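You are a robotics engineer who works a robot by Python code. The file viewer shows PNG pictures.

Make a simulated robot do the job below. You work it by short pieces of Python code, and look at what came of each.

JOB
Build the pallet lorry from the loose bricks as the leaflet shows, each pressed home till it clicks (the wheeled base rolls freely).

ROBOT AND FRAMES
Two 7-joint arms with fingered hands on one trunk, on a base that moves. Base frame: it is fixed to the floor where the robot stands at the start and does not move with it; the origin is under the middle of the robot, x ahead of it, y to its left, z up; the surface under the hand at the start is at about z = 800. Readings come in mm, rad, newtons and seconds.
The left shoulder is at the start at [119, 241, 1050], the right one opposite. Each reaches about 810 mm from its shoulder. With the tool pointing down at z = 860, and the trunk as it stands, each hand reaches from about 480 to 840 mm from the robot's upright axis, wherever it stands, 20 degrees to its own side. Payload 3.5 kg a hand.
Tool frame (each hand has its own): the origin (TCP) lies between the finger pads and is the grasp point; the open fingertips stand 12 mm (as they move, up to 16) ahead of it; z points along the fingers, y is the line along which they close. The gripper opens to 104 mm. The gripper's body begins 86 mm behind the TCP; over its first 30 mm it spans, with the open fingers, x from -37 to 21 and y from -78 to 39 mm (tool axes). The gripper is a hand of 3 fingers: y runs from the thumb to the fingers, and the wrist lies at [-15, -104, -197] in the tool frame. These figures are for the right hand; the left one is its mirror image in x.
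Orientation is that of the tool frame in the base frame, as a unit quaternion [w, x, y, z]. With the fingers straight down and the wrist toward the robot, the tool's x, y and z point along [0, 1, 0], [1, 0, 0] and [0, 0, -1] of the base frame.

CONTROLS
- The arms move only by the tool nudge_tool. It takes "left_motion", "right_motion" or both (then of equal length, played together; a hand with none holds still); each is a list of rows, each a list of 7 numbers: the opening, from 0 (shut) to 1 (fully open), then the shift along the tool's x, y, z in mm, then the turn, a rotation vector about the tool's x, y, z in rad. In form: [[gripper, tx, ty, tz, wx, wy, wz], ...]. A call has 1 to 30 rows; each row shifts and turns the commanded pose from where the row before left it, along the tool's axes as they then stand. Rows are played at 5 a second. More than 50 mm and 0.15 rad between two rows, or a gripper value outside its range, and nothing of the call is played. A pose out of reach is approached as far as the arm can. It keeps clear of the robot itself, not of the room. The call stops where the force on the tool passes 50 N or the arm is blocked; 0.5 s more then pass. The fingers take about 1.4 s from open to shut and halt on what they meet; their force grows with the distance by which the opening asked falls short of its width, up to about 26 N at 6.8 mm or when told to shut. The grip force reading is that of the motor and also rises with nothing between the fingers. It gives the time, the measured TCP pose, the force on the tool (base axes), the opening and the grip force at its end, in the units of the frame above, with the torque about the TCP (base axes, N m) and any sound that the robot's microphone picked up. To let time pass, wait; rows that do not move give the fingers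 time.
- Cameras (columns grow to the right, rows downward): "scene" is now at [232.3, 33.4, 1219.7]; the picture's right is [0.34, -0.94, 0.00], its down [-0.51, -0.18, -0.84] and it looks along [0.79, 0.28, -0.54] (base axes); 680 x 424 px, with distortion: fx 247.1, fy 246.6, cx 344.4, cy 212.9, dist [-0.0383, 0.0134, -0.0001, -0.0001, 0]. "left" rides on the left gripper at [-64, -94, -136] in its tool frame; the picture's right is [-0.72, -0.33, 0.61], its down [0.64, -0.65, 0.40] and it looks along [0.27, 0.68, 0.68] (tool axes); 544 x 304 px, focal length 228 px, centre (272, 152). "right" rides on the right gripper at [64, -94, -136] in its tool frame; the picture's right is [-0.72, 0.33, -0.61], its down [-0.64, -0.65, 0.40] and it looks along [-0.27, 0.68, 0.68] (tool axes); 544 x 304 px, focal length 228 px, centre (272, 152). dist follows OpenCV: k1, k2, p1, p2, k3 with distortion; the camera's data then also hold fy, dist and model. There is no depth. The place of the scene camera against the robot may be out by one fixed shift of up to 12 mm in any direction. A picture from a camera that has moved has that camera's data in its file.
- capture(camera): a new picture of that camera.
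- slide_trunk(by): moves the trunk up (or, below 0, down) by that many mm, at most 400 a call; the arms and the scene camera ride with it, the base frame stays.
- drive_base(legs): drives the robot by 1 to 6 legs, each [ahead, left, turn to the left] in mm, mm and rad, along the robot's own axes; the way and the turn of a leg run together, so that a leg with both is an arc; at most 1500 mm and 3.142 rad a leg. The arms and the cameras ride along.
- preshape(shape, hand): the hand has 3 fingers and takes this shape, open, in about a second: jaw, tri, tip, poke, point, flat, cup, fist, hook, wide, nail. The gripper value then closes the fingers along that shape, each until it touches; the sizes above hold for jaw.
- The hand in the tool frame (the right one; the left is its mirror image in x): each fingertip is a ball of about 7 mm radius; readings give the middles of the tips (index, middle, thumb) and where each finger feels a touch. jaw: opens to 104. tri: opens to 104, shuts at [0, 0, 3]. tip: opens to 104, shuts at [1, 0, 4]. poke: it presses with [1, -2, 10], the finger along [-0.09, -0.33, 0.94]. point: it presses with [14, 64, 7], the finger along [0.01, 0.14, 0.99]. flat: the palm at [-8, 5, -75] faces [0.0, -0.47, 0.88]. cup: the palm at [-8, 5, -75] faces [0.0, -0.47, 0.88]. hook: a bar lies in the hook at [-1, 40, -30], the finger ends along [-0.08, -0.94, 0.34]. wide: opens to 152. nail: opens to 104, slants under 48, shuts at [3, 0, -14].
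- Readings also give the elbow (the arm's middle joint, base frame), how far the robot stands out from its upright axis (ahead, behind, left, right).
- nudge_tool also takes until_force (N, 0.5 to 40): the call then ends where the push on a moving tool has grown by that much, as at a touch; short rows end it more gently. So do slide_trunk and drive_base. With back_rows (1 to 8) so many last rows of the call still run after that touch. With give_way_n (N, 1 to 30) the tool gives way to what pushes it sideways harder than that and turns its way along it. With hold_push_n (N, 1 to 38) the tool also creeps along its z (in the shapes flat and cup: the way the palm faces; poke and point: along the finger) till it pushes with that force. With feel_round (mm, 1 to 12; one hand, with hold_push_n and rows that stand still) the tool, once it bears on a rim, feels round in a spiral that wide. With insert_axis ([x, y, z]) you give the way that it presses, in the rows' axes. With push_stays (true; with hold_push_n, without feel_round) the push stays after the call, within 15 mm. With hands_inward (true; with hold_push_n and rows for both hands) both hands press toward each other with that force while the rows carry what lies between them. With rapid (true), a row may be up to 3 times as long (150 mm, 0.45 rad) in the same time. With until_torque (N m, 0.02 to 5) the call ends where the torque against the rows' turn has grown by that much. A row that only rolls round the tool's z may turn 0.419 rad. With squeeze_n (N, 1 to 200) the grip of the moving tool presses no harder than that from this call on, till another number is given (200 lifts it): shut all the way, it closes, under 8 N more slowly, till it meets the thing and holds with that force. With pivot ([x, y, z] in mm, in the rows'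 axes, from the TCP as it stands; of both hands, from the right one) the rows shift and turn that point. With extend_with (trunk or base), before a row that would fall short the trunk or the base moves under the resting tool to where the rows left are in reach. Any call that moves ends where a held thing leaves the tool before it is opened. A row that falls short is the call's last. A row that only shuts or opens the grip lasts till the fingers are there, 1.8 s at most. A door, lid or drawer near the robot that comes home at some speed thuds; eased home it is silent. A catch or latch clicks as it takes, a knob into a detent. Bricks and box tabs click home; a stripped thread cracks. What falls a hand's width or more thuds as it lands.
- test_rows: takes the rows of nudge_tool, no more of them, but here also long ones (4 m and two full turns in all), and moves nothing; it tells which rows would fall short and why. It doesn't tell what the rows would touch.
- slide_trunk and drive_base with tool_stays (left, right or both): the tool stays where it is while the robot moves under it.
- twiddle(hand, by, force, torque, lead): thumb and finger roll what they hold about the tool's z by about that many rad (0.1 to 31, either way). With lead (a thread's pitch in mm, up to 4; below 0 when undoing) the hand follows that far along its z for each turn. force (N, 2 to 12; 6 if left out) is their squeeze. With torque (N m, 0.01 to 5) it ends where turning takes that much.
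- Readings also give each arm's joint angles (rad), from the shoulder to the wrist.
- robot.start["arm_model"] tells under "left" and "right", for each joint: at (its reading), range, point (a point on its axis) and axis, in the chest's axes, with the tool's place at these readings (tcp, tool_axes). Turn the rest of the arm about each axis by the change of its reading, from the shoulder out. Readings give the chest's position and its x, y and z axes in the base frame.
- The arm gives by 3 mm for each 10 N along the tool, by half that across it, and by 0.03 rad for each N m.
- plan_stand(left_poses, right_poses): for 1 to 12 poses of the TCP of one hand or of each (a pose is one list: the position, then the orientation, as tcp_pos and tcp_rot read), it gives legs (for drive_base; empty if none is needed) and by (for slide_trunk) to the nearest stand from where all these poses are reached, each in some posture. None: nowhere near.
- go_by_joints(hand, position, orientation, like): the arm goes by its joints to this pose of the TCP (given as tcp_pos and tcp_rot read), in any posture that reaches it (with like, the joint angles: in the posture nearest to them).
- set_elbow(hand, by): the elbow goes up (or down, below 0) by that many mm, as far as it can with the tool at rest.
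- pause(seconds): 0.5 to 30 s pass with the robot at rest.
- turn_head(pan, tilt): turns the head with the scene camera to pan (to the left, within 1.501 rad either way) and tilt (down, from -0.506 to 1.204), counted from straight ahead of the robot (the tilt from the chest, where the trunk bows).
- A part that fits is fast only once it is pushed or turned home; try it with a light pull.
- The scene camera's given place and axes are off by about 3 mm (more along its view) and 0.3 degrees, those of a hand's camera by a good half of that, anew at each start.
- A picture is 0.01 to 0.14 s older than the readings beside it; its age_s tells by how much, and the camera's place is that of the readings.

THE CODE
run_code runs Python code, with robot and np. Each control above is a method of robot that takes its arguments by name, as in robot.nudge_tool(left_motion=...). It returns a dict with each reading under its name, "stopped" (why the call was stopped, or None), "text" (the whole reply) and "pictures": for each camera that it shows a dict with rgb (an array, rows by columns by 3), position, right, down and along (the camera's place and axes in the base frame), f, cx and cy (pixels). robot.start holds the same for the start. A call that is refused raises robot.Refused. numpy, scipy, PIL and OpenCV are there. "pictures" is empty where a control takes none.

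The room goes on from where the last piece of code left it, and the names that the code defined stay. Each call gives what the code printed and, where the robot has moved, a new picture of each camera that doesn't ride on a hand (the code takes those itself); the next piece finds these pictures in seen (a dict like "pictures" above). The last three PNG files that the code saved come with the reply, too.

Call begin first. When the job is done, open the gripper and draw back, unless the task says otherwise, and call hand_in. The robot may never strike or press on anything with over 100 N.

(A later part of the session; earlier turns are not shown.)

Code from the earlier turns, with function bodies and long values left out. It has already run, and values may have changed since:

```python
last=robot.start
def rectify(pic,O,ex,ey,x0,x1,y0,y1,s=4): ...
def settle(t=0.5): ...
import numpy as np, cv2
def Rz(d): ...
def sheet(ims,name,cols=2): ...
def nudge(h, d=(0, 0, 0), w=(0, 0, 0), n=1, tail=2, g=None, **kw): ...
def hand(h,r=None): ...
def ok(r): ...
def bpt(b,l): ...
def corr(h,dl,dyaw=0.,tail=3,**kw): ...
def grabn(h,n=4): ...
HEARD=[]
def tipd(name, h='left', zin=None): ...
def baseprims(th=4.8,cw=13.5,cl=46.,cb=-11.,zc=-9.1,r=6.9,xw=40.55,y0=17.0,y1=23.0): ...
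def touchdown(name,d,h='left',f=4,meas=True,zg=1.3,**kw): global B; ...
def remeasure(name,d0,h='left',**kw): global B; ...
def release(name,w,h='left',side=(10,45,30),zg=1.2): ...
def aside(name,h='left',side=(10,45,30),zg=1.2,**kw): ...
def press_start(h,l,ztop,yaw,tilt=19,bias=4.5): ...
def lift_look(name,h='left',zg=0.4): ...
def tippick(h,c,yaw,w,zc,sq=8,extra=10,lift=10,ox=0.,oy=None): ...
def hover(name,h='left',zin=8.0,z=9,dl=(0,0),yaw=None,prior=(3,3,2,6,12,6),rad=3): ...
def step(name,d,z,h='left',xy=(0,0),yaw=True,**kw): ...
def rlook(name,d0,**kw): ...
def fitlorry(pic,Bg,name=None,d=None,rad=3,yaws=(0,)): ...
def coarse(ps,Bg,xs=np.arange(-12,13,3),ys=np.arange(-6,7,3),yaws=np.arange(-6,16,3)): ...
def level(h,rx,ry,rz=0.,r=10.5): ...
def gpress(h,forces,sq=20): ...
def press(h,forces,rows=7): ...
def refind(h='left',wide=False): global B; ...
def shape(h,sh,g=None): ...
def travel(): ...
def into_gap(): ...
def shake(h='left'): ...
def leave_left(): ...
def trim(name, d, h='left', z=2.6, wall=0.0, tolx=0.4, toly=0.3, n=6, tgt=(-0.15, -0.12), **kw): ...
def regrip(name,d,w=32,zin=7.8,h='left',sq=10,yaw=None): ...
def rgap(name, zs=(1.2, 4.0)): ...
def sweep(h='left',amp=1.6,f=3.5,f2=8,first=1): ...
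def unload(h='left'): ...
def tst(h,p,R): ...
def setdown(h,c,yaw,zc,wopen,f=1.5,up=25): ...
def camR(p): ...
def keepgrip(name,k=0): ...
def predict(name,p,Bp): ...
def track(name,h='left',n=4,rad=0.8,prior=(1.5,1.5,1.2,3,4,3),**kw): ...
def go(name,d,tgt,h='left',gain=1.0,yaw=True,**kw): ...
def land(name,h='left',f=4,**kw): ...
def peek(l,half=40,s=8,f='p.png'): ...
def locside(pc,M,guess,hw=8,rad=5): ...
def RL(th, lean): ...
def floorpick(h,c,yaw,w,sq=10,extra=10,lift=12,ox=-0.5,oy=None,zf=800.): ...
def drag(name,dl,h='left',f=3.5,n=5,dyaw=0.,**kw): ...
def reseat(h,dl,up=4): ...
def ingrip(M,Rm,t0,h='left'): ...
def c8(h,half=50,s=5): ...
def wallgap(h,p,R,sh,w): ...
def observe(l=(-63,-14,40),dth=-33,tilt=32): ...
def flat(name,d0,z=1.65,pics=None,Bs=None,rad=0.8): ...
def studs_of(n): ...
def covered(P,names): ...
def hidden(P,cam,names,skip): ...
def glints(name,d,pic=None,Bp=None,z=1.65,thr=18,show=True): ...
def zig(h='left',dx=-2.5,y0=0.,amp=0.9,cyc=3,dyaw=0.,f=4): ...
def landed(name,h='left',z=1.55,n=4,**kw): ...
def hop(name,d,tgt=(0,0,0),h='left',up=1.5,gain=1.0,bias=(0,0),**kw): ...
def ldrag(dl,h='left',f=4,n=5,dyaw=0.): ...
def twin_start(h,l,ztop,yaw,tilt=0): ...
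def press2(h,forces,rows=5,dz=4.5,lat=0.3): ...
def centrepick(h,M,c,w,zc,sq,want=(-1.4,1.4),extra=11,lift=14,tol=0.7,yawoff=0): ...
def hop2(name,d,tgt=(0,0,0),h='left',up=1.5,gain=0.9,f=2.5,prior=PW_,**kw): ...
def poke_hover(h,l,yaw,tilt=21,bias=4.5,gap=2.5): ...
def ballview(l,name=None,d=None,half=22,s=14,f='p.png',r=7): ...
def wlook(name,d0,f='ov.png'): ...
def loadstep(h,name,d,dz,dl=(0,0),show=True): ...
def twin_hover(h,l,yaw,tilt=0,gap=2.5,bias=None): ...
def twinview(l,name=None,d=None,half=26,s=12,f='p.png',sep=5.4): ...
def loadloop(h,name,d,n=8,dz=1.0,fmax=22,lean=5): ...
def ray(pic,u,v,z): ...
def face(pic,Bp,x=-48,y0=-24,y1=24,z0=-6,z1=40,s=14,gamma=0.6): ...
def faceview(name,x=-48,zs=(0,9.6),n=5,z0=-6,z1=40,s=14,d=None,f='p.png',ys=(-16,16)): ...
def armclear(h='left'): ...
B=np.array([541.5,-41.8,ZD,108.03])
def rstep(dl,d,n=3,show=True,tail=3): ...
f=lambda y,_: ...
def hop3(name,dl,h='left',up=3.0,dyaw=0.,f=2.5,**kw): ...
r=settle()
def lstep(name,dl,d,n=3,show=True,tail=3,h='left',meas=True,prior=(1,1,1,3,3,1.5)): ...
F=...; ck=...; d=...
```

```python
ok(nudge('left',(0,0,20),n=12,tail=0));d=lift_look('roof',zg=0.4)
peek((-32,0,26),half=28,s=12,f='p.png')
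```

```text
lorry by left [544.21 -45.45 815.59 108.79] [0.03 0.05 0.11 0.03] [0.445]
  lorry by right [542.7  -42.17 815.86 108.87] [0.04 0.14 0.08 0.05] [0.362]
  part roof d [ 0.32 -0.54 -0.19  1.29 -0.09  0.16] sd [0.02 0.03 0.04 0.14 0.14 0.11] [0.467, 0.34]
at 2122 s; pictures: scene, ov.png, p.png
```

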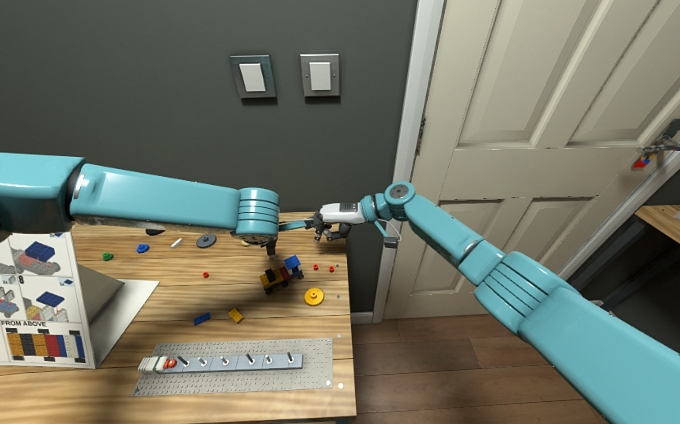

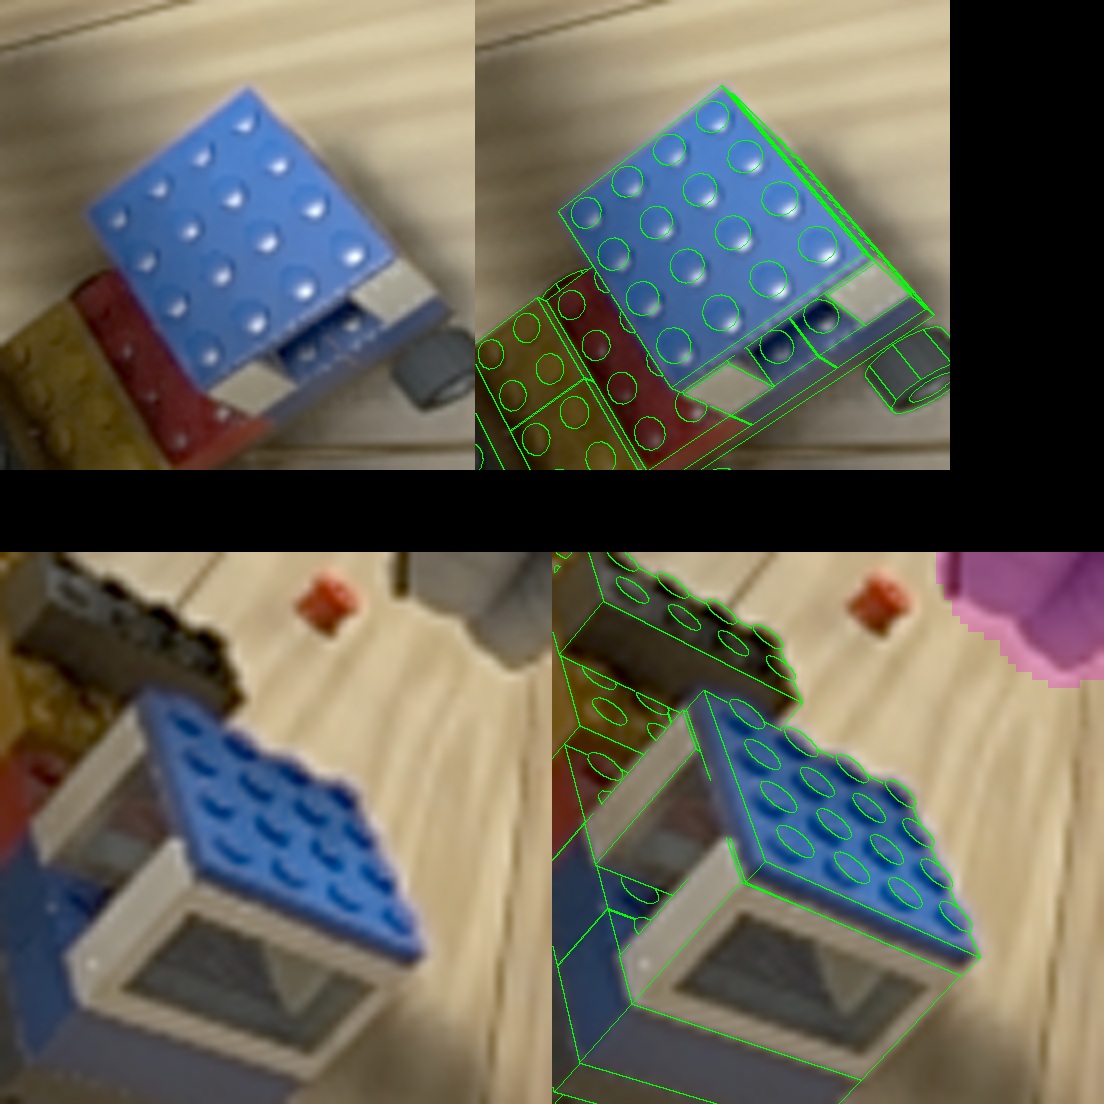

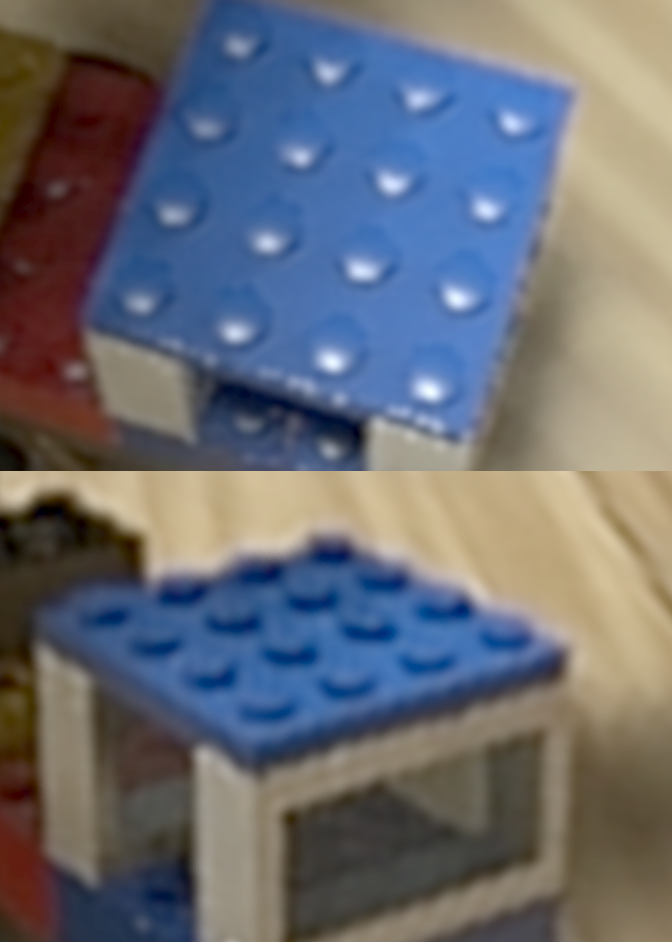

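```python
print(HEARD[-4:])
twin_hover('left',(-23.5,-0.5,32+0.3+1.7),B[3]-80,gap=2.0)
r=nudge('left',(0,0,-8),n=12,tail=0,until_force=1.8);print(r['left_tcp_pos'],r['stopped'] is not None);r=settle();print(r['left_mean force']);hand('left')
twinview((-24,0,32+1.0+7),'roof',np.zeros(6))
```

```text
[(1486.5, 'heard: click'), (1656.7, 'heard: click'), (1820.3, 'heard: click'), (1990.5, 'heard: click')]
chk left [(57.7, 'otherhand'), (59.7, 'ygear'), (67.1, 'bush1'), (97.4, 'bush2')]
[549.1, -67.1, 863.7] [549.86 -66.4  864.3 ]
  tips [[-2.4, 3.6, 4.0], [8.5, -2.8, -53.7], [0.9, -4.5, 3.2]] touch None w 0.0 gf 6.2
[548.2, -66.3, 860.4] True
[-0.17, -0.08, 0.36]
  tips [[-2.4, 3.6, 4.0], [8.5, -2.8, -53.7], [0.9, -4.5, 3.2]] touch None w 0.0 gf 6.0
left [542.76 -44.61 815.78 108.48]
  picture right = [-0.73 -0.68  0.  ]
right [542.46 -43.5  816.79 108.61]
  picture right = [-0.56 -0.83  0.  ]
at 2130 s; pictures: scene, p.png
```

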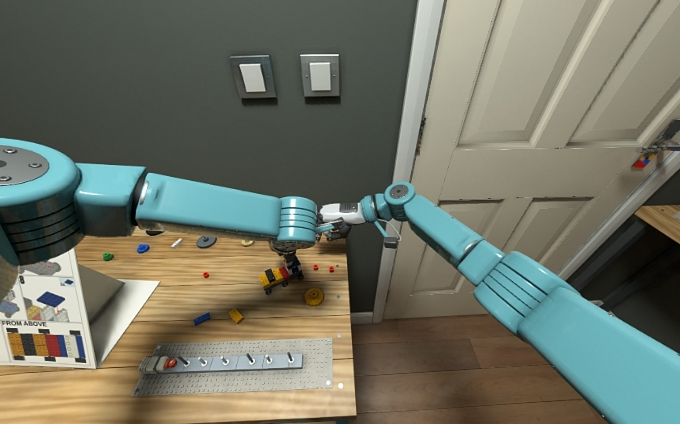

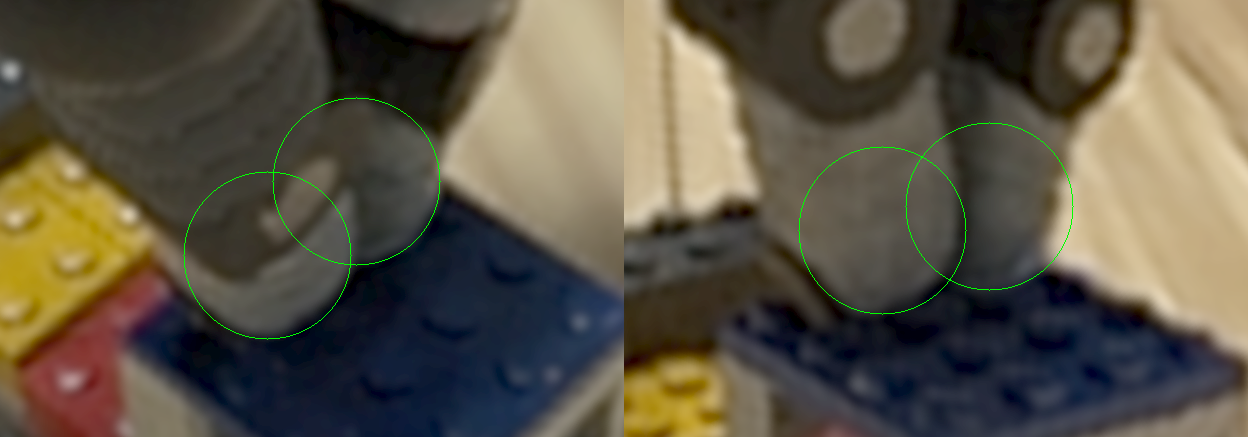

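```python
def pressto(name,fmax,dz=2.0,n=14,h='left',lat=0.22):
    F=np.zeros(3);z0=last[h+'_tcp_pos'][2]
    for i in range(n):
        _,F,ck=lstep(name,(0,float(np.clip(0.2*F[1],-0.6,0.6)) if abs(F[1])>1.2 else 0,-(dz if F[2]<18 else 1.4)),None,meas=False,h=h)
        if ck: return True
        if np.hypot(*F[:2])>max(2.5,lat*F[2]) or F[2]>fmax or last[h+'_tcp_pos'][2]<z0-4 or last['stopped']: break
    return False
ck=pressto('roof',30);print(ck)
d=remeasure('roof',[0,0,0.2,0,0,0],prior=(1,1,1,3,3,1.5),rad=1.0)
```

```text
L [548.6, -65.8, 860.2] [0.1 0.4 4.4] [-2.4, 3.6, 4.0] [0.5, -5.5, 3.1] None gf 6.0 None
L [549.8, -66.9, 860.7] [0.1 0.9 8.1] [-1.0, 4.2, 3.7] [2.4, -6.0, 3.1] [None, None, [-1.1, -4.3, 8.8]] gf 5.9 None
L [549.7, -67.1, 860.6] [ 0.1  1.2 11.8] [-1.0, 4.2, 3.7] [2.4, -6.0, 3.1] [None, None, [-0.8, -6.3, 8.7]] gf 5.8 None
L [549.9, -67.3, 860.4] [-0.   2.4 16.9] [-1.0, 4.2, 3.7] [2.4, -6.0, 3.1] [None, None, [-0.4, -7.0, 10.6]] gf 6.2 None
L [550.8, -67.4, 859.5] [-0.3  1.6 19.1] [-1.0, 4.2, 3.7] [2.7, -5.2, 3.0] [None, None, [0.1, -6.3, 9.4]] gf 6.5 None
L [550.1, -68.1, 860.2] [-0.   1.7 20.9] [-1.0, 4.2, 3.7] [2.7, -5.2, 3.0] [None, None, [-0.6, -7.0, 9.7]] gf 6.4 None
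L [550.3, -70.1, 860.2] [-0.1  2.2 24.3] [-1.0, 4.2, 3.7] [2.7, -5.2, 3.0] [None, None, [0.4, -7.5, 11.0]] gf 5.6 None
L [550.0, -69.9, 860.2] [-0.   2.  26.1] [-1.0, 4.2, 3.7] [2.7, -5.2, 3.0] [None, None, [0.0, -7.0, 10.5]] gf 6.3 None
L [550.2, -70.3, 860.3] [-0.   1.  28.3] [0.0, 4.8, 4.4] [4.0, -5.1, 3.4] [[0.2, 5.2, 8.9], None, [0.1, -6.8, 10.1]] gf 6.3 None
L [549.5, -70.4, 858.4] [ 0.3  1.6 31.9] [-1.0, 4.2, 3.6] [3.8, -3.9, 3.5] [None, None, [0.3, -6.1, 9.5]] gf 5.7 None
False
  lorry by left [544.39 -44.89 814.91 108.55] [0.03 0.06 0.1  0.04] [0.395]
  lorry by right [543.86 -43.22 816.54 108.7 ] [0.04 0.15 0.09 0.05] [0.432]
  part roof d [-0.28  0.25  0.12  2.01 -1.09  1.53] sd [0.05 0.07 0.1  0.22 0.34 0.17] [0.317, 0.421]
at 2144 s; pictures: scene, ov.png
```

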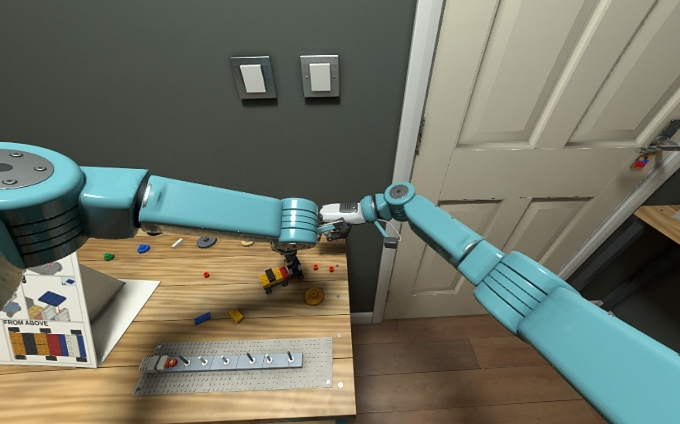

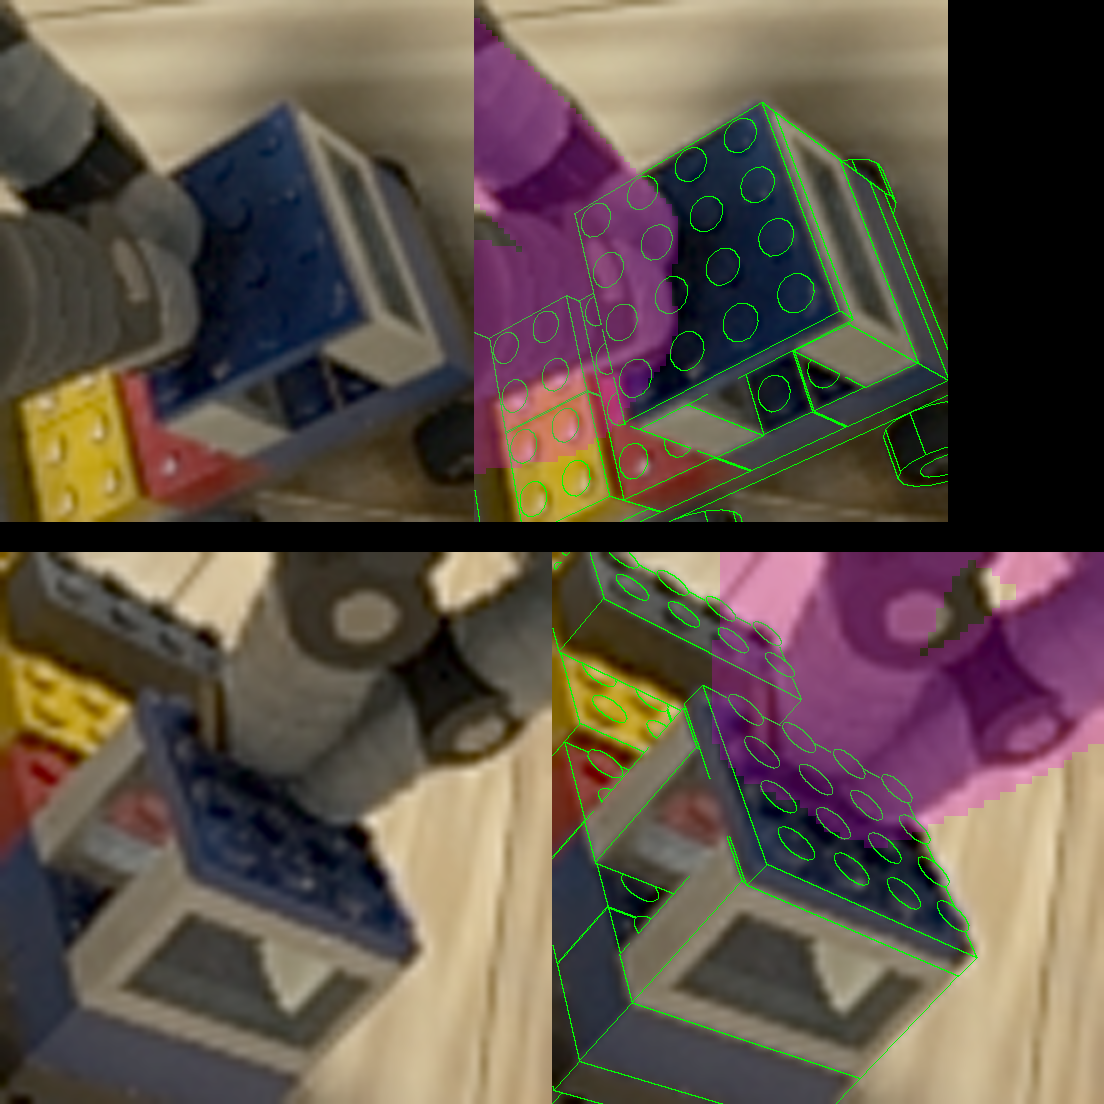

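```python
ok(nudge('left',(0,0,20),n=12,tail=0));d=lift_look('roof',zg=0.1)
r=robot.capture(camera='left');print({k:v for k,v in r.items() if k!='pictures'})
print(HEARD)
```

```text
lorry by left [545.09 -47.83 815.42 108.75] [0.02 0.03 0.1  0.03] [0.448]
  lorry by right [544.33 -43.84 816.03 109.  ] [0.05 0.15 0.09 0.05] [0.376]
  part roof d [-0.13 -0.5  -0.    2.04 -0.98  0.75] sd [0.03 0.03 0.04 0.14 0.14 0.1 ] [0.462, 0.361]
{'stopped': None, 'text': 'taken', 'taken': ''}
[(461.9, 'heard: click'), (651.7, 'heard: click'), (795.0, 'heard: click'), (972.9, 'heard: click'), (1095.7, 'heard: click'), (1234.5, 'heard: click'), (1486.5, 'heard: click'), (1656.7, 'heard: click'), (1820.3, 'heard: click'), (1990.5, 'heard: click')]
at 2151 s; pictures: scene, ov.png
```

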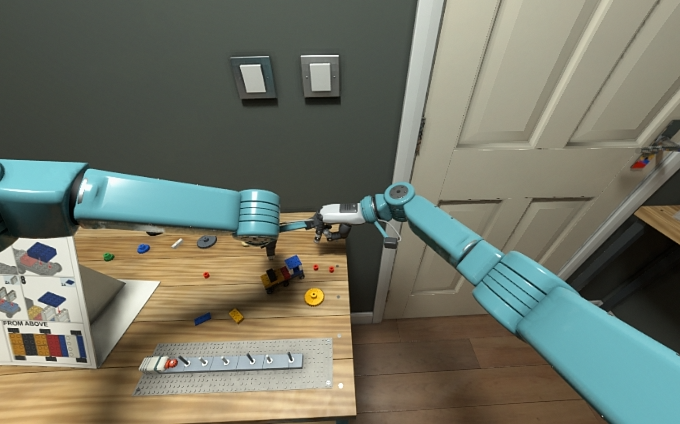

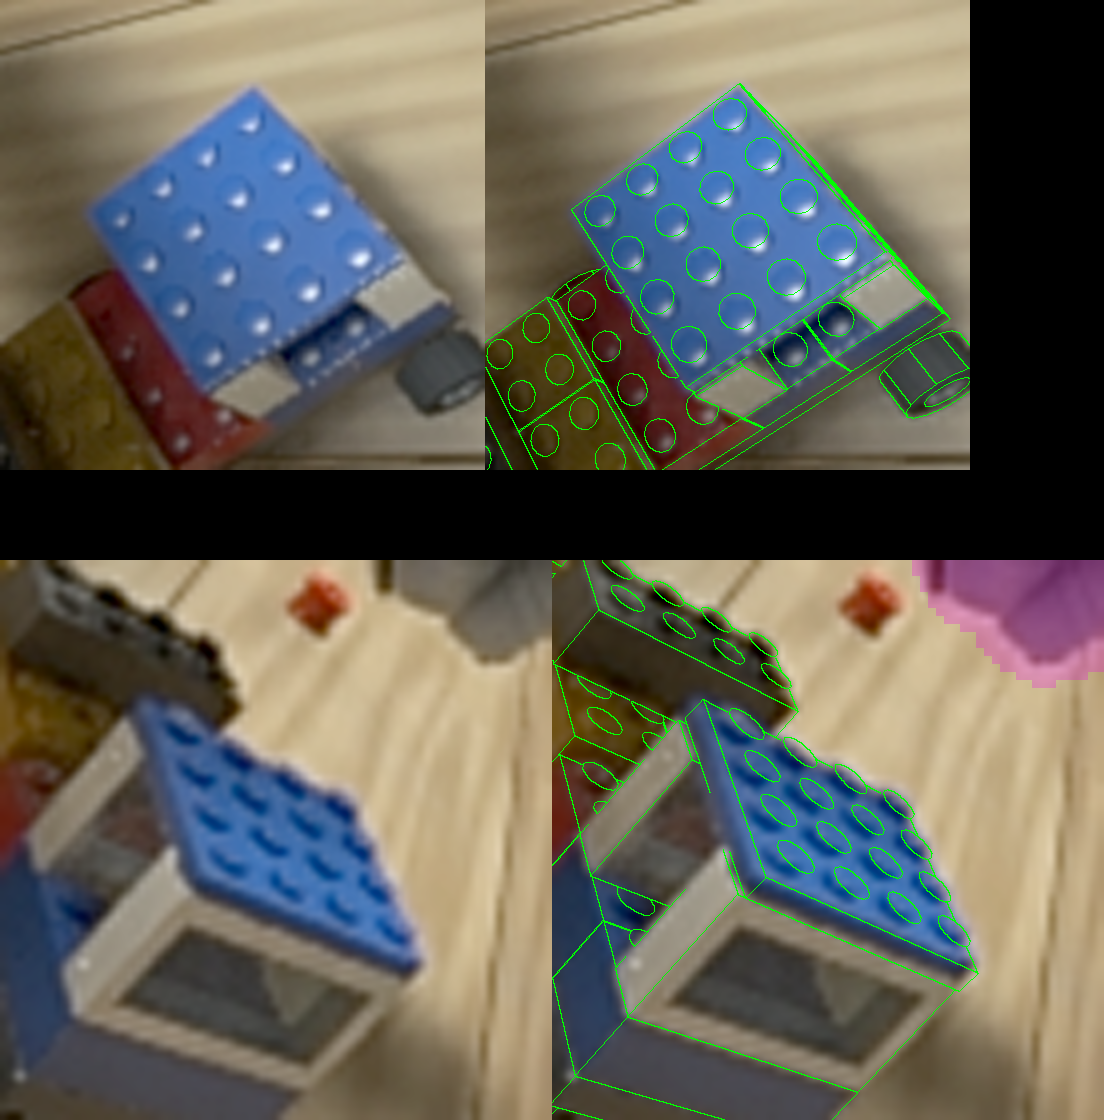

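```python
twin_hover('left',(-24,-6.5,32+0.3+1.7),B[3]-80,tilt=-4,gap=2.0)
r=nudge('left',(0,0,-8),n=12,tail=0,until_force=1.8);print(r['left_tcp_pos'],r['stopped'] is not None);r=settle();print(r['left_mean force']);hand('left')
twinview((-24,-6.5,32+1.0+7),'roof',np.zeros(6))
```

```text
chk left [(47.6, 'otherhand'), (65.0, 'ygear'), (66.0, 'bush1'), (96.6, 'bush2')]
[557.7, -66.8, 866.2] [557.82 -67.56 864.37]
  tips [[-2.2, 4.7, 3.0], [9.0, -3.8, -48.8], [0.6, -5.9, 3.2]] touch None w 0.0 gf 6.2
[556.7, -67.4, 861.8] True
[0.68, -0.21, 0.89]
  tips [[-1.7, 4.4, 4.0], [8.9, -4.1, -50.0], [1.6, -6.8, 3.0]] touch None w 0.0 gf 3.2
left [544.39 -48.46 815.77 108.51]
  picture right = [-0.7  -0.72  0.  ]
right [544.18 -45.35 816.61 108.89]
  picture right = [-0.59 -0.81  0.  ]
at 2159 s; pictures: scene, p.png
```

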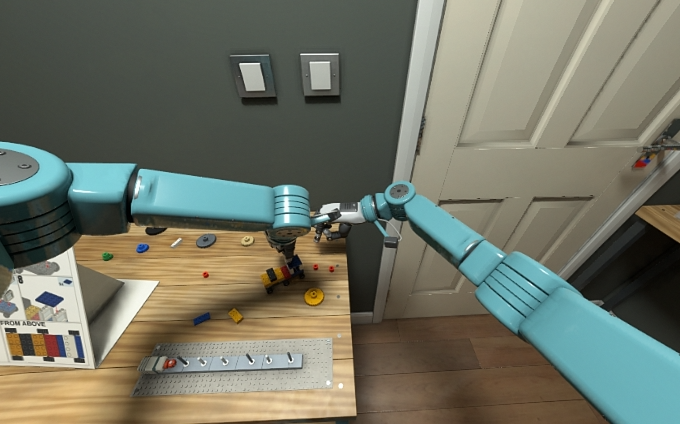

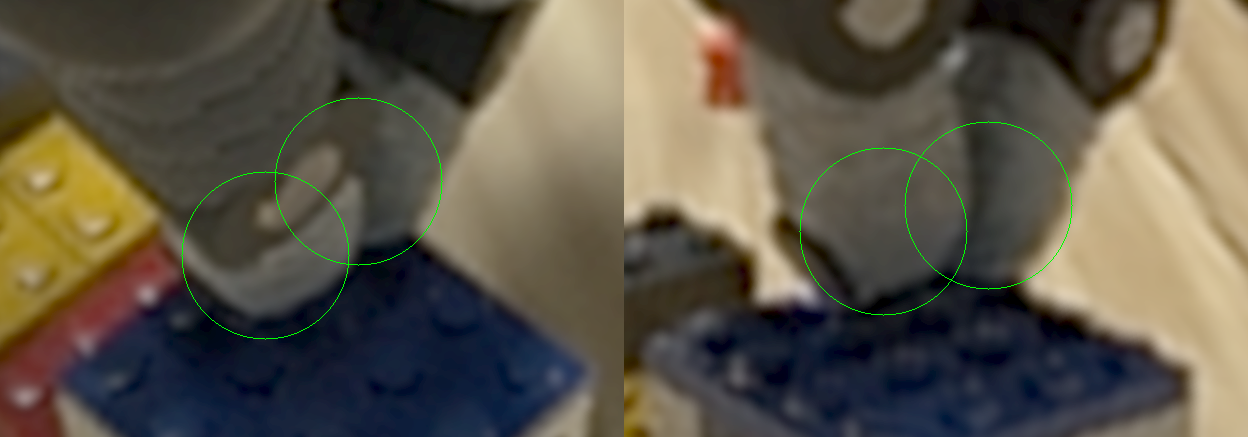

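```python
ck=pressto('roof',27,lat=0.16);print(ck)
d=remeasure('roof',[0,0,0.1,0,0,0],prior=(1,1,1,3,3,1.5),rad=1.0)
```

```text
L [557.4, -66.7, 861.0] [ 0.  -2.   2.9] [-2.7, 3.8, 4.0] [2.1, -6.3, 3.6] None gf 6.0 None
L [557.3, -66.2, 859.9] [ 0.  -2.2  5.8] [-2.7, 3.8, 4.0] [2.1, -6.3, 3.6] None gf 6.1 None
L [557.4, -66.5, 859.8] [ 0.3 -1.9 10.2] [-2.7, 3.8, 4.0] [2.1, -6.3, 3.6] None gf 6.5 None
L [558.4, -67.4, 859.9] [-0.1 -1.6 14.2] [-2.7, 3.8, 4.0] [2.1, -6.3, 3.6] [None, None, [-0.1, -6.5, 8.6]] gf 6.1 None
L [559.2, -68.0, 858.9] [ 0.3 -0.6 19.7] [-2.7, 3.8, 4.0] [2.1, -6.3, 3.6] [None, None, [-0.3, -6.4, 10.2]] gf 6.4 None
L [559.4, -68.3, 858.9] [ 0.   0.  21.6] [-2.7, 3.8, 4.0] [2.1, -6.3, 3.6] [None, None, [-0.5, -7.7, 10.3]] gf 6.1 None
L [558.9, -67.6, 858.9] [ 0.1 -1.  23.4] [-2.7, 3.8, 4.0] [2.1, -6.3, 3.6] [None, None, [0.0, -6.7, 10.0]] gf 6.3 None
L [559.1, -67.5, 858.9] [ 0.2  0.  27.1] [-2.7, 3.8, 4.0] [2.1, -6.3, 3.6] [None, None, [0.2, -7.7, 9.8]] gf 6.2 None
False
  lorry by left [545.05 -48.41 815.87 107.98] [0.02 0.05 0.09 0.04] [0.399]
  lorry by right [543.18 -47.59 815.88 108.25] [0.04 0.14 0.08 0.05] [0.425]
  part roof d [ 0.32 -0.05 -0.64  1.01  1.04  0.58] sd [0.06 0.05 0.07 0.22 0.31 0.22] [0.363, 0.396]
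at 2170 s; pictures: scene, ov.png
```

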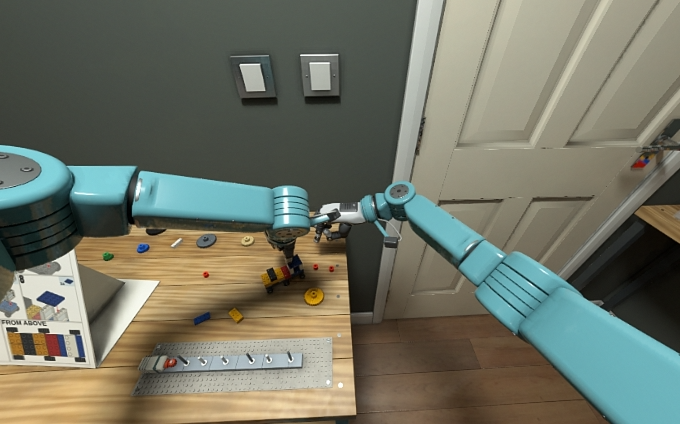

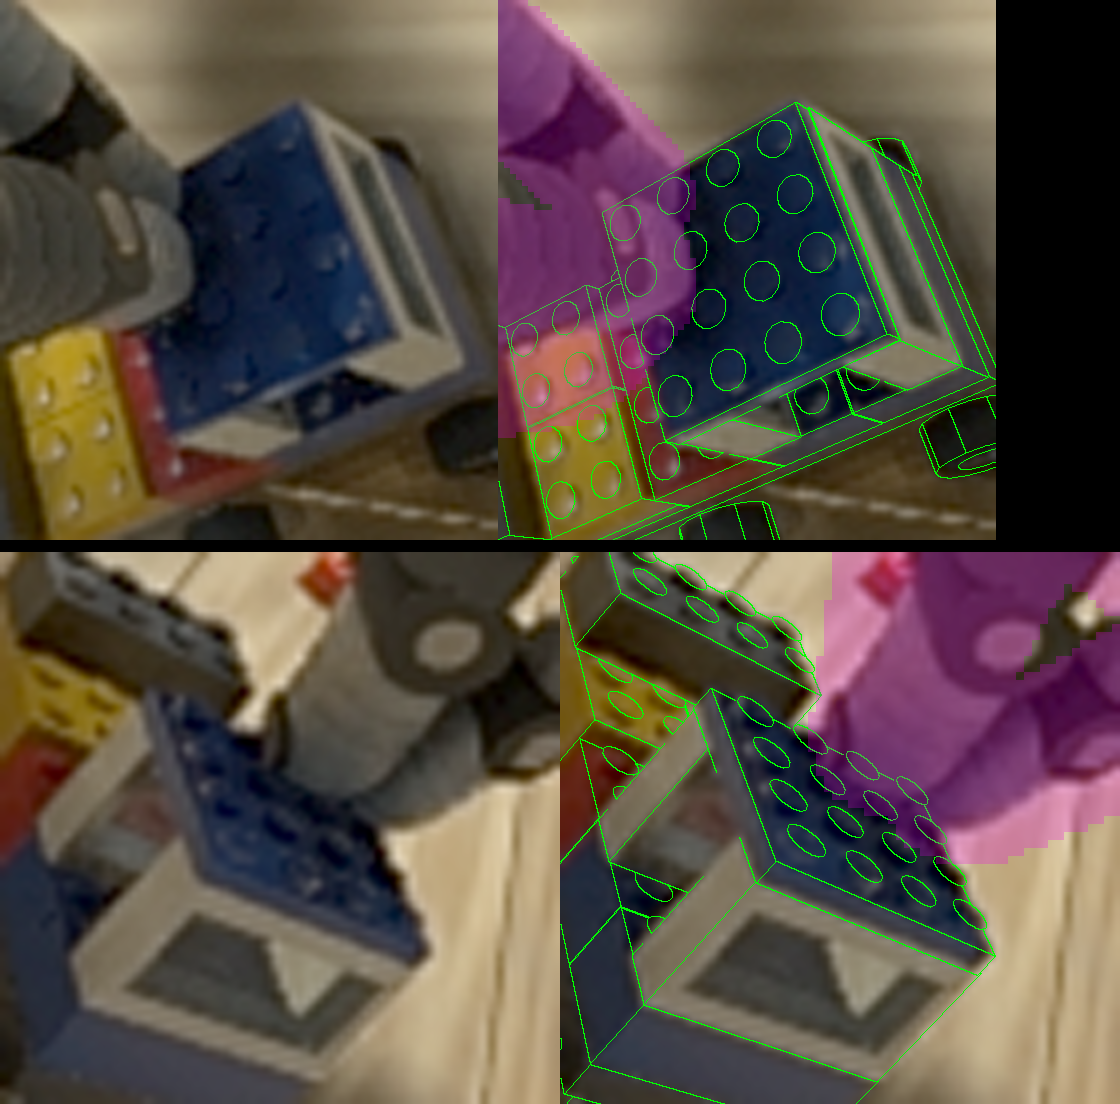

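```python
ok(nudge('left',(0,0,18),n=10,tail=0));ok(nudge('left',(0,0,8),n=2,tail=2))
refind('left')
twin_hover('left',(-35,-2.0,32+0.3+1.7),B[3]-80,tilt=-2,gap=2.0)
r=nudge('left',(0,0,-8),n=12,tail=0,until_force=1.8);print(r['left_tcp_pos'],r['stopped'] is not None);r=settle();print(r['left_mean force']);hand('left')
twinview((-35,-2,32+1.0+7),'roof',np.zeros(6))
```

```text
lorry [543.54 -46.6  816.01 108.16] [0.47]
chk left [(52.4, 'otherhand'), (59.6, 'bush1'), (60.9, 'ygear'), (88.7, 'bush2')]
[554.2, -76.8, 863.3] [555.72 -76.73 864.29]
  tips [[-1.9, 3.0, 4.3], [8.6, -3.7, -46.8], [2.1, -7.2, 3.7]] touch None w 0.0 gf 5.6
[555.6, -76.4, 860.6] True
[0.04, -0.16, 0.07]
  tips [[-1.9, 3.0, 4.3], [8.6, -3.7, -46.8], [2.1, -7.2, 3.7]] touch None w 0.0 gf 6.3
left [544.02 -46.7  815.62 108.01]
  picture right = [-0.72 -0.7   0.  ]
right [541.74 -44.54 816.32 108.16]
  picture right = [-0.59 -0.81  0.  ]
at 2182 s; pictures: scene, p.png
```

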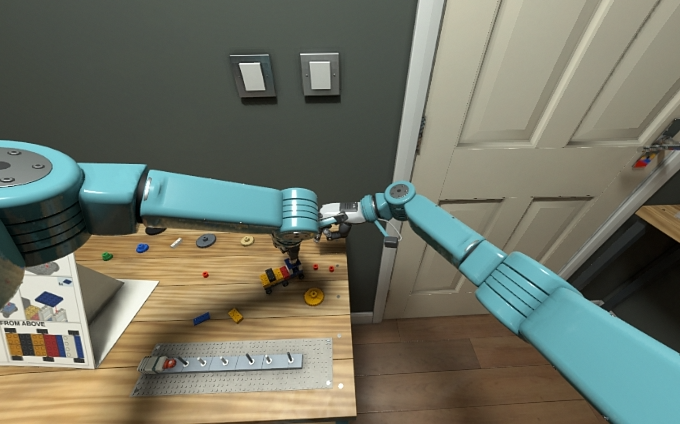

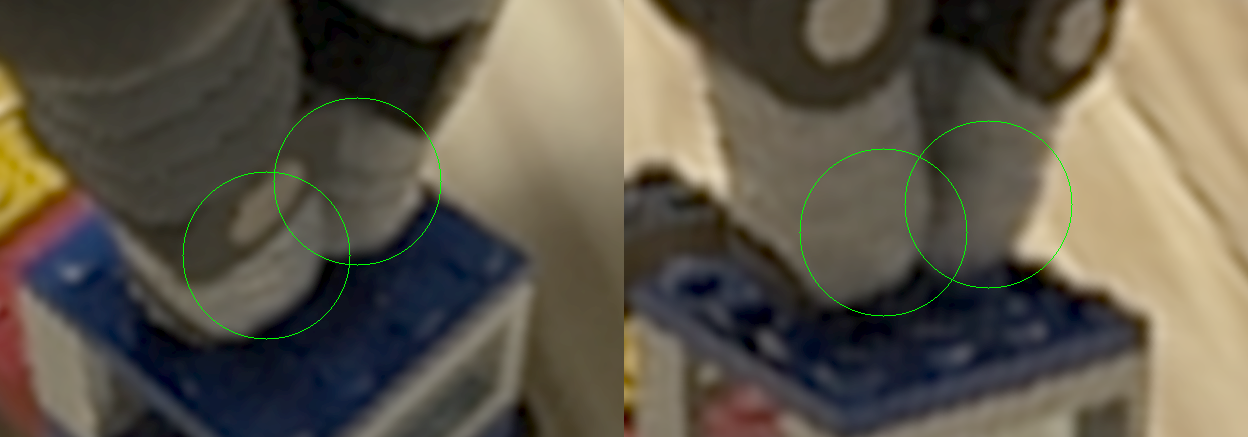

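```python
ok(corr('left',(0,0,4),tail=2));ok(corr('left',(-2.6,-0.8,0),tail=2))
r=nudge('left',(0,0,-7),n=11,tail=0,until_force=1.8);print(r['left_tcp_pos'],r['stopped'] is not None);r=settle();print(r['left_mean force']);hand('left')
ck=pressto('roof',9,dz=1.5);print(ck)
twinview((-36,-2,32+1.0+7),'roof',np.zeros(6))
```

```text
[556.2, -78.9, 860.7] True
[-0.54, -0.02, 0.77]
  tips [[-1.2, 3.9, 3.7], [8.0, -4.5, -53.0], [1.9, -6.7, 3.2]] touch None w 0.0 gf 2.4
L [556.4, -78.8, 859.6] [-0.2  0.8  4.7] [-2.4, 2.0, 4.2] [2.2, -6.8, 3.7] None gf 6.0 None
L [556.7, -79.1, 859.4] [0.  0.5 6. ] [-2.4, 2.0, 4.2] [1.7, -8.0, 3.0] [None, None, [0.2, -6.8, 7.4]] gf 5.9 None
L [556.2, -78.9, 859.9] [0.1 0.9 8. ] [-2.4, 2.0, 4.2] [1.7, -8.0, 3.0] [None, None, [0.4, -8.2, 9.0]] gf 6.0 None
L [555.8, -78.4, 859.8] [ 0.1  1.  12.1] [-2.2, 3.1, 3.9] [1.7, -8.0, 3.0] [None, None, [0.6, -7.9, 10.1]] gf 6.3 None
False
left [542.85 -44.9  816.01 108.02]
  picture right = [-0.7  -0.72  0.  ]
right [541.79 -40.26 816.15 108.4 ]
  picture right = [-0.59 -0.81  0.  ]
at 2193 s; pictures: scene, p.png
```

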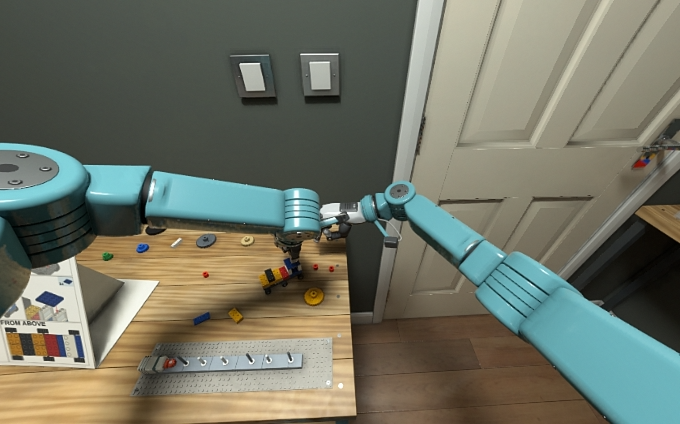

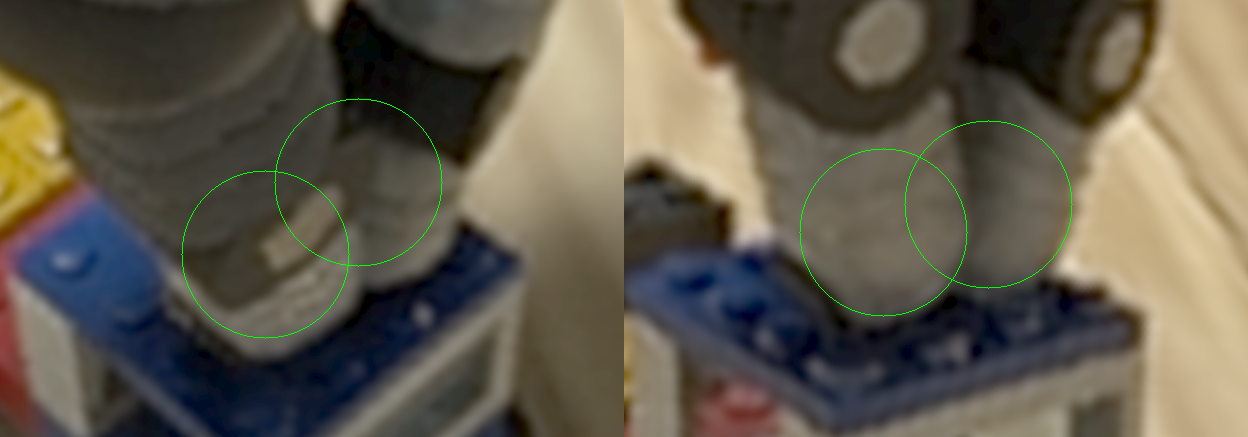

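```python
def pressto2(name,fmax,dz=1.2,n=14,h='left',lat=0.18):
    RB=Rz(B[3]).T;F=RB@np.array(last[h+'_mean force']);z0=last[h+'_tcp_pos'][2];Fp=F[2]
    for i in range(n):
        _,F,ck=lstep(name,(0,float(np.clip(0.2*F[1],-0.5,0.5)) if abs(F[1])>1.5 else 0,-dz),None,meas=False,h=h)
        if ck: return True
        if np.hypot(*F[:2])>max(2.5,lat*F[2]) or F[2]>fmax or last[h+'_tcp_pos'][2]<z0-2.5 or last['stopped'] or F[2]<Fp-1.0: print('stop');break
        Fp=F[2]
    return False
ck=pressto2('roof',20);print(ck)
twinview((-36,-2,32+1.0+7),'roof',np.zeros(6))
```

```text
L [556.4, -79.2, 859.8] [-0.1  2.  13.7] [-2.3, 2.0, 3.8] [2.1, -6.5, 2.5] [None, None, [0.2, -8.7, 10.1]] gf 5.9 None
L [556.3, -78.9, 859.7] [-0.1  0.9 15.5] [-2.3, 2.0, 3.8] [2.1, -6.5, 2.5] [None, None, [-0.1, -9.0, 10.4]] gf 6.4 None
L [557.1, -79.6, 859.2] [ 0.1  0.5 17.5] [-2.3, 2.0, 3.8] [2.1, -6.5, 2.5] [None, None, [0.1, -8.9, 9.7]] gf 5.9 None
L [557.2, -79.8, 859.1] [-0.3  1.5 21.5] [-2.3, 2.0, 3.8] [2.1, -6.5, 2.5] [None, None, [0.7, -9.3, 11.7]] gf 6.2 None
stop
False
left [542.66 -44.87 815.91 108.08]
  picture right = [-0.7  -0.72  0.  ]
right [542.78 -41.86 815.03 108.43]
  picture right = [-0.6 -0.8  0. ]
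at 2198 s; pictures: scene, p.png
```

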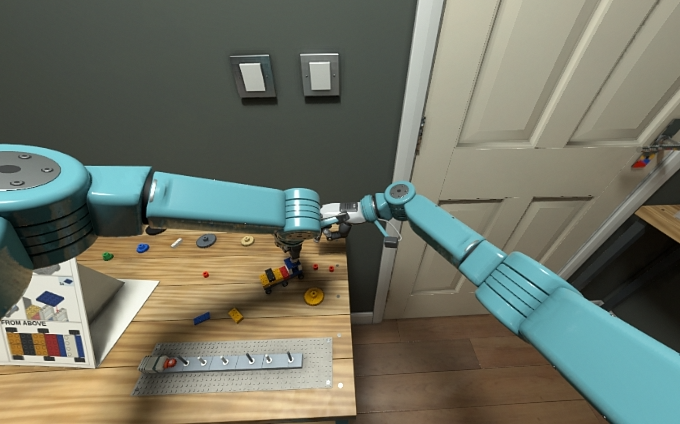

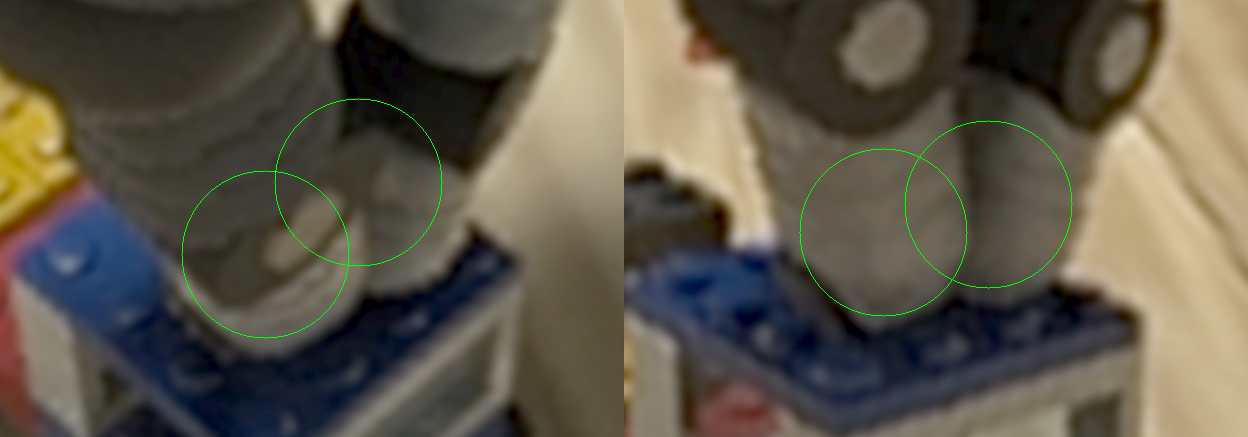

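```python
ck=pressto2('roof',28,dz=1.1);print(ck)
twinview((-36,-2,32+1.0+7),'roof',np.zeros(6))
```

```text
L [556.9, -79.9, 859.4] [-0.1  1.5 23.4] [-1.6, 3.1, 4.1] [2.8, -6.9, 4.3] [None, None, [0.6, -8.7, 11.0]] gf 6.6 None
L [556.6, -79.9, 859.3] [-0.2  1.1 25. ] [-1.6, 3.1, 4.1] [3.2, -6.2, 3.0] [None, None, [-0.7, -8.6, 10.9]] gf 5.5 None
L [558.4, -80.3, 858.9] [ 0.1  1.7 26.5] [-1.6, 3.1, 4.1] [2.6, -6.5, 3.5] [None, None, [-0.4, -9.2, 11.1]] gf 5.4 None
L [558.3, -80.0, 858.9] [ 0.   2.2 30.4] [-1.6, 3.1, 4.1] [2.9, -6.1, 2.7] [None, None, [0.0, -9.3, 11.2]] gf 6.1 None
stop
False
left [544.23 -45.23 815.17 108.26]
  picture right = [-0.71 -0.71  0.  ]
right [543.05 -42.01 815.02 108.5 ]
  picture right = [-0.6 -0.8  0. ]
at 2204 s; pictures: scene, p.png
```

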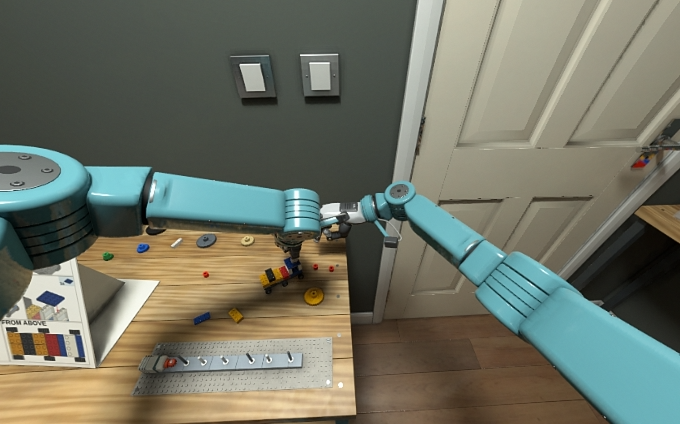

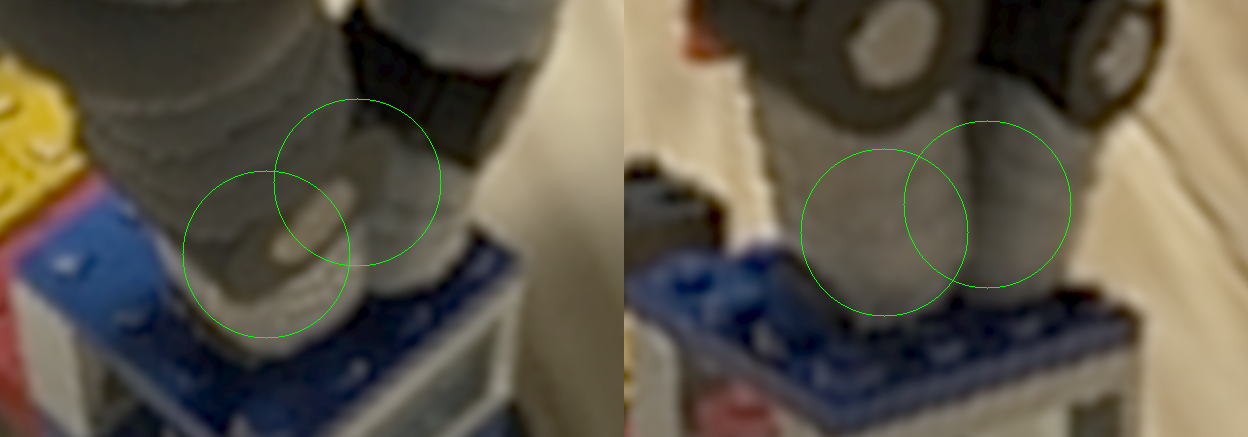

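```python
ok(nudge('left',(0,0,20),n=14,tail=0));d=lift_look('roof',zg=0.0)
# right camera: closer and lower
def campose(h,campos,look,roll=0.):
    # tool pose such that the camera sits at campos and looks at 'look'
    pass
pr=grabn('right',8);Bp=fitlorry(pr,B,'roof',np.zeros(6))[0]
print(Rz(Bp[3]).T@(np.array(pr['position'])-Bp[:3]))
def side(pic,Bp,y=16,x0=-56,x1=-8,z0=4,z1=44,s=14,gamma=0.6):
    RB=Rz(Bp[3]);q=dict(pic);q['rgb']=np.clip(pic['rgb'],0,255)
    a=rectify(q,bpt(Bp,(0,y,0)),RB@np.array([-1.,0,0]),np.array([0,0,-1.]),-x1,-x0,-z1,-z0,s)
    a=(255*(np.clip(a,0,255)/255.)**gamma).astype(np.uint8).copy()
    for z in(9.6,28.8,32):
        for X in(0,a.shape[1]-40): cv2.line(a,(X,int((z1-z)*s)),(X+40,int((z1-z)*s)),(0,255,0),1)
    return a
sheet([side(pr,Bp),face(pr,Bp,z0=4,z1=44)],'p.png',2)
```

```text
lorry by left [543.23 -44.1  815.34 108.35] [0.03 0.05 0.11 0.03] [0.423]
  lorry by right [543.03 -40.91 815.06 108.44] [0.04 0.15 0.09 0.05] [0.377]
  part roof d [-0.11 -0.6  -0.09  1.91 -0.38  0.55] sd [0.03 0.03 0.04 0.15 0.15 0.1 ] [0.442, 0.348]
[-203.57  119.97  118.65]
at 2215 s; pictures: scene, ov.png, p.png
```

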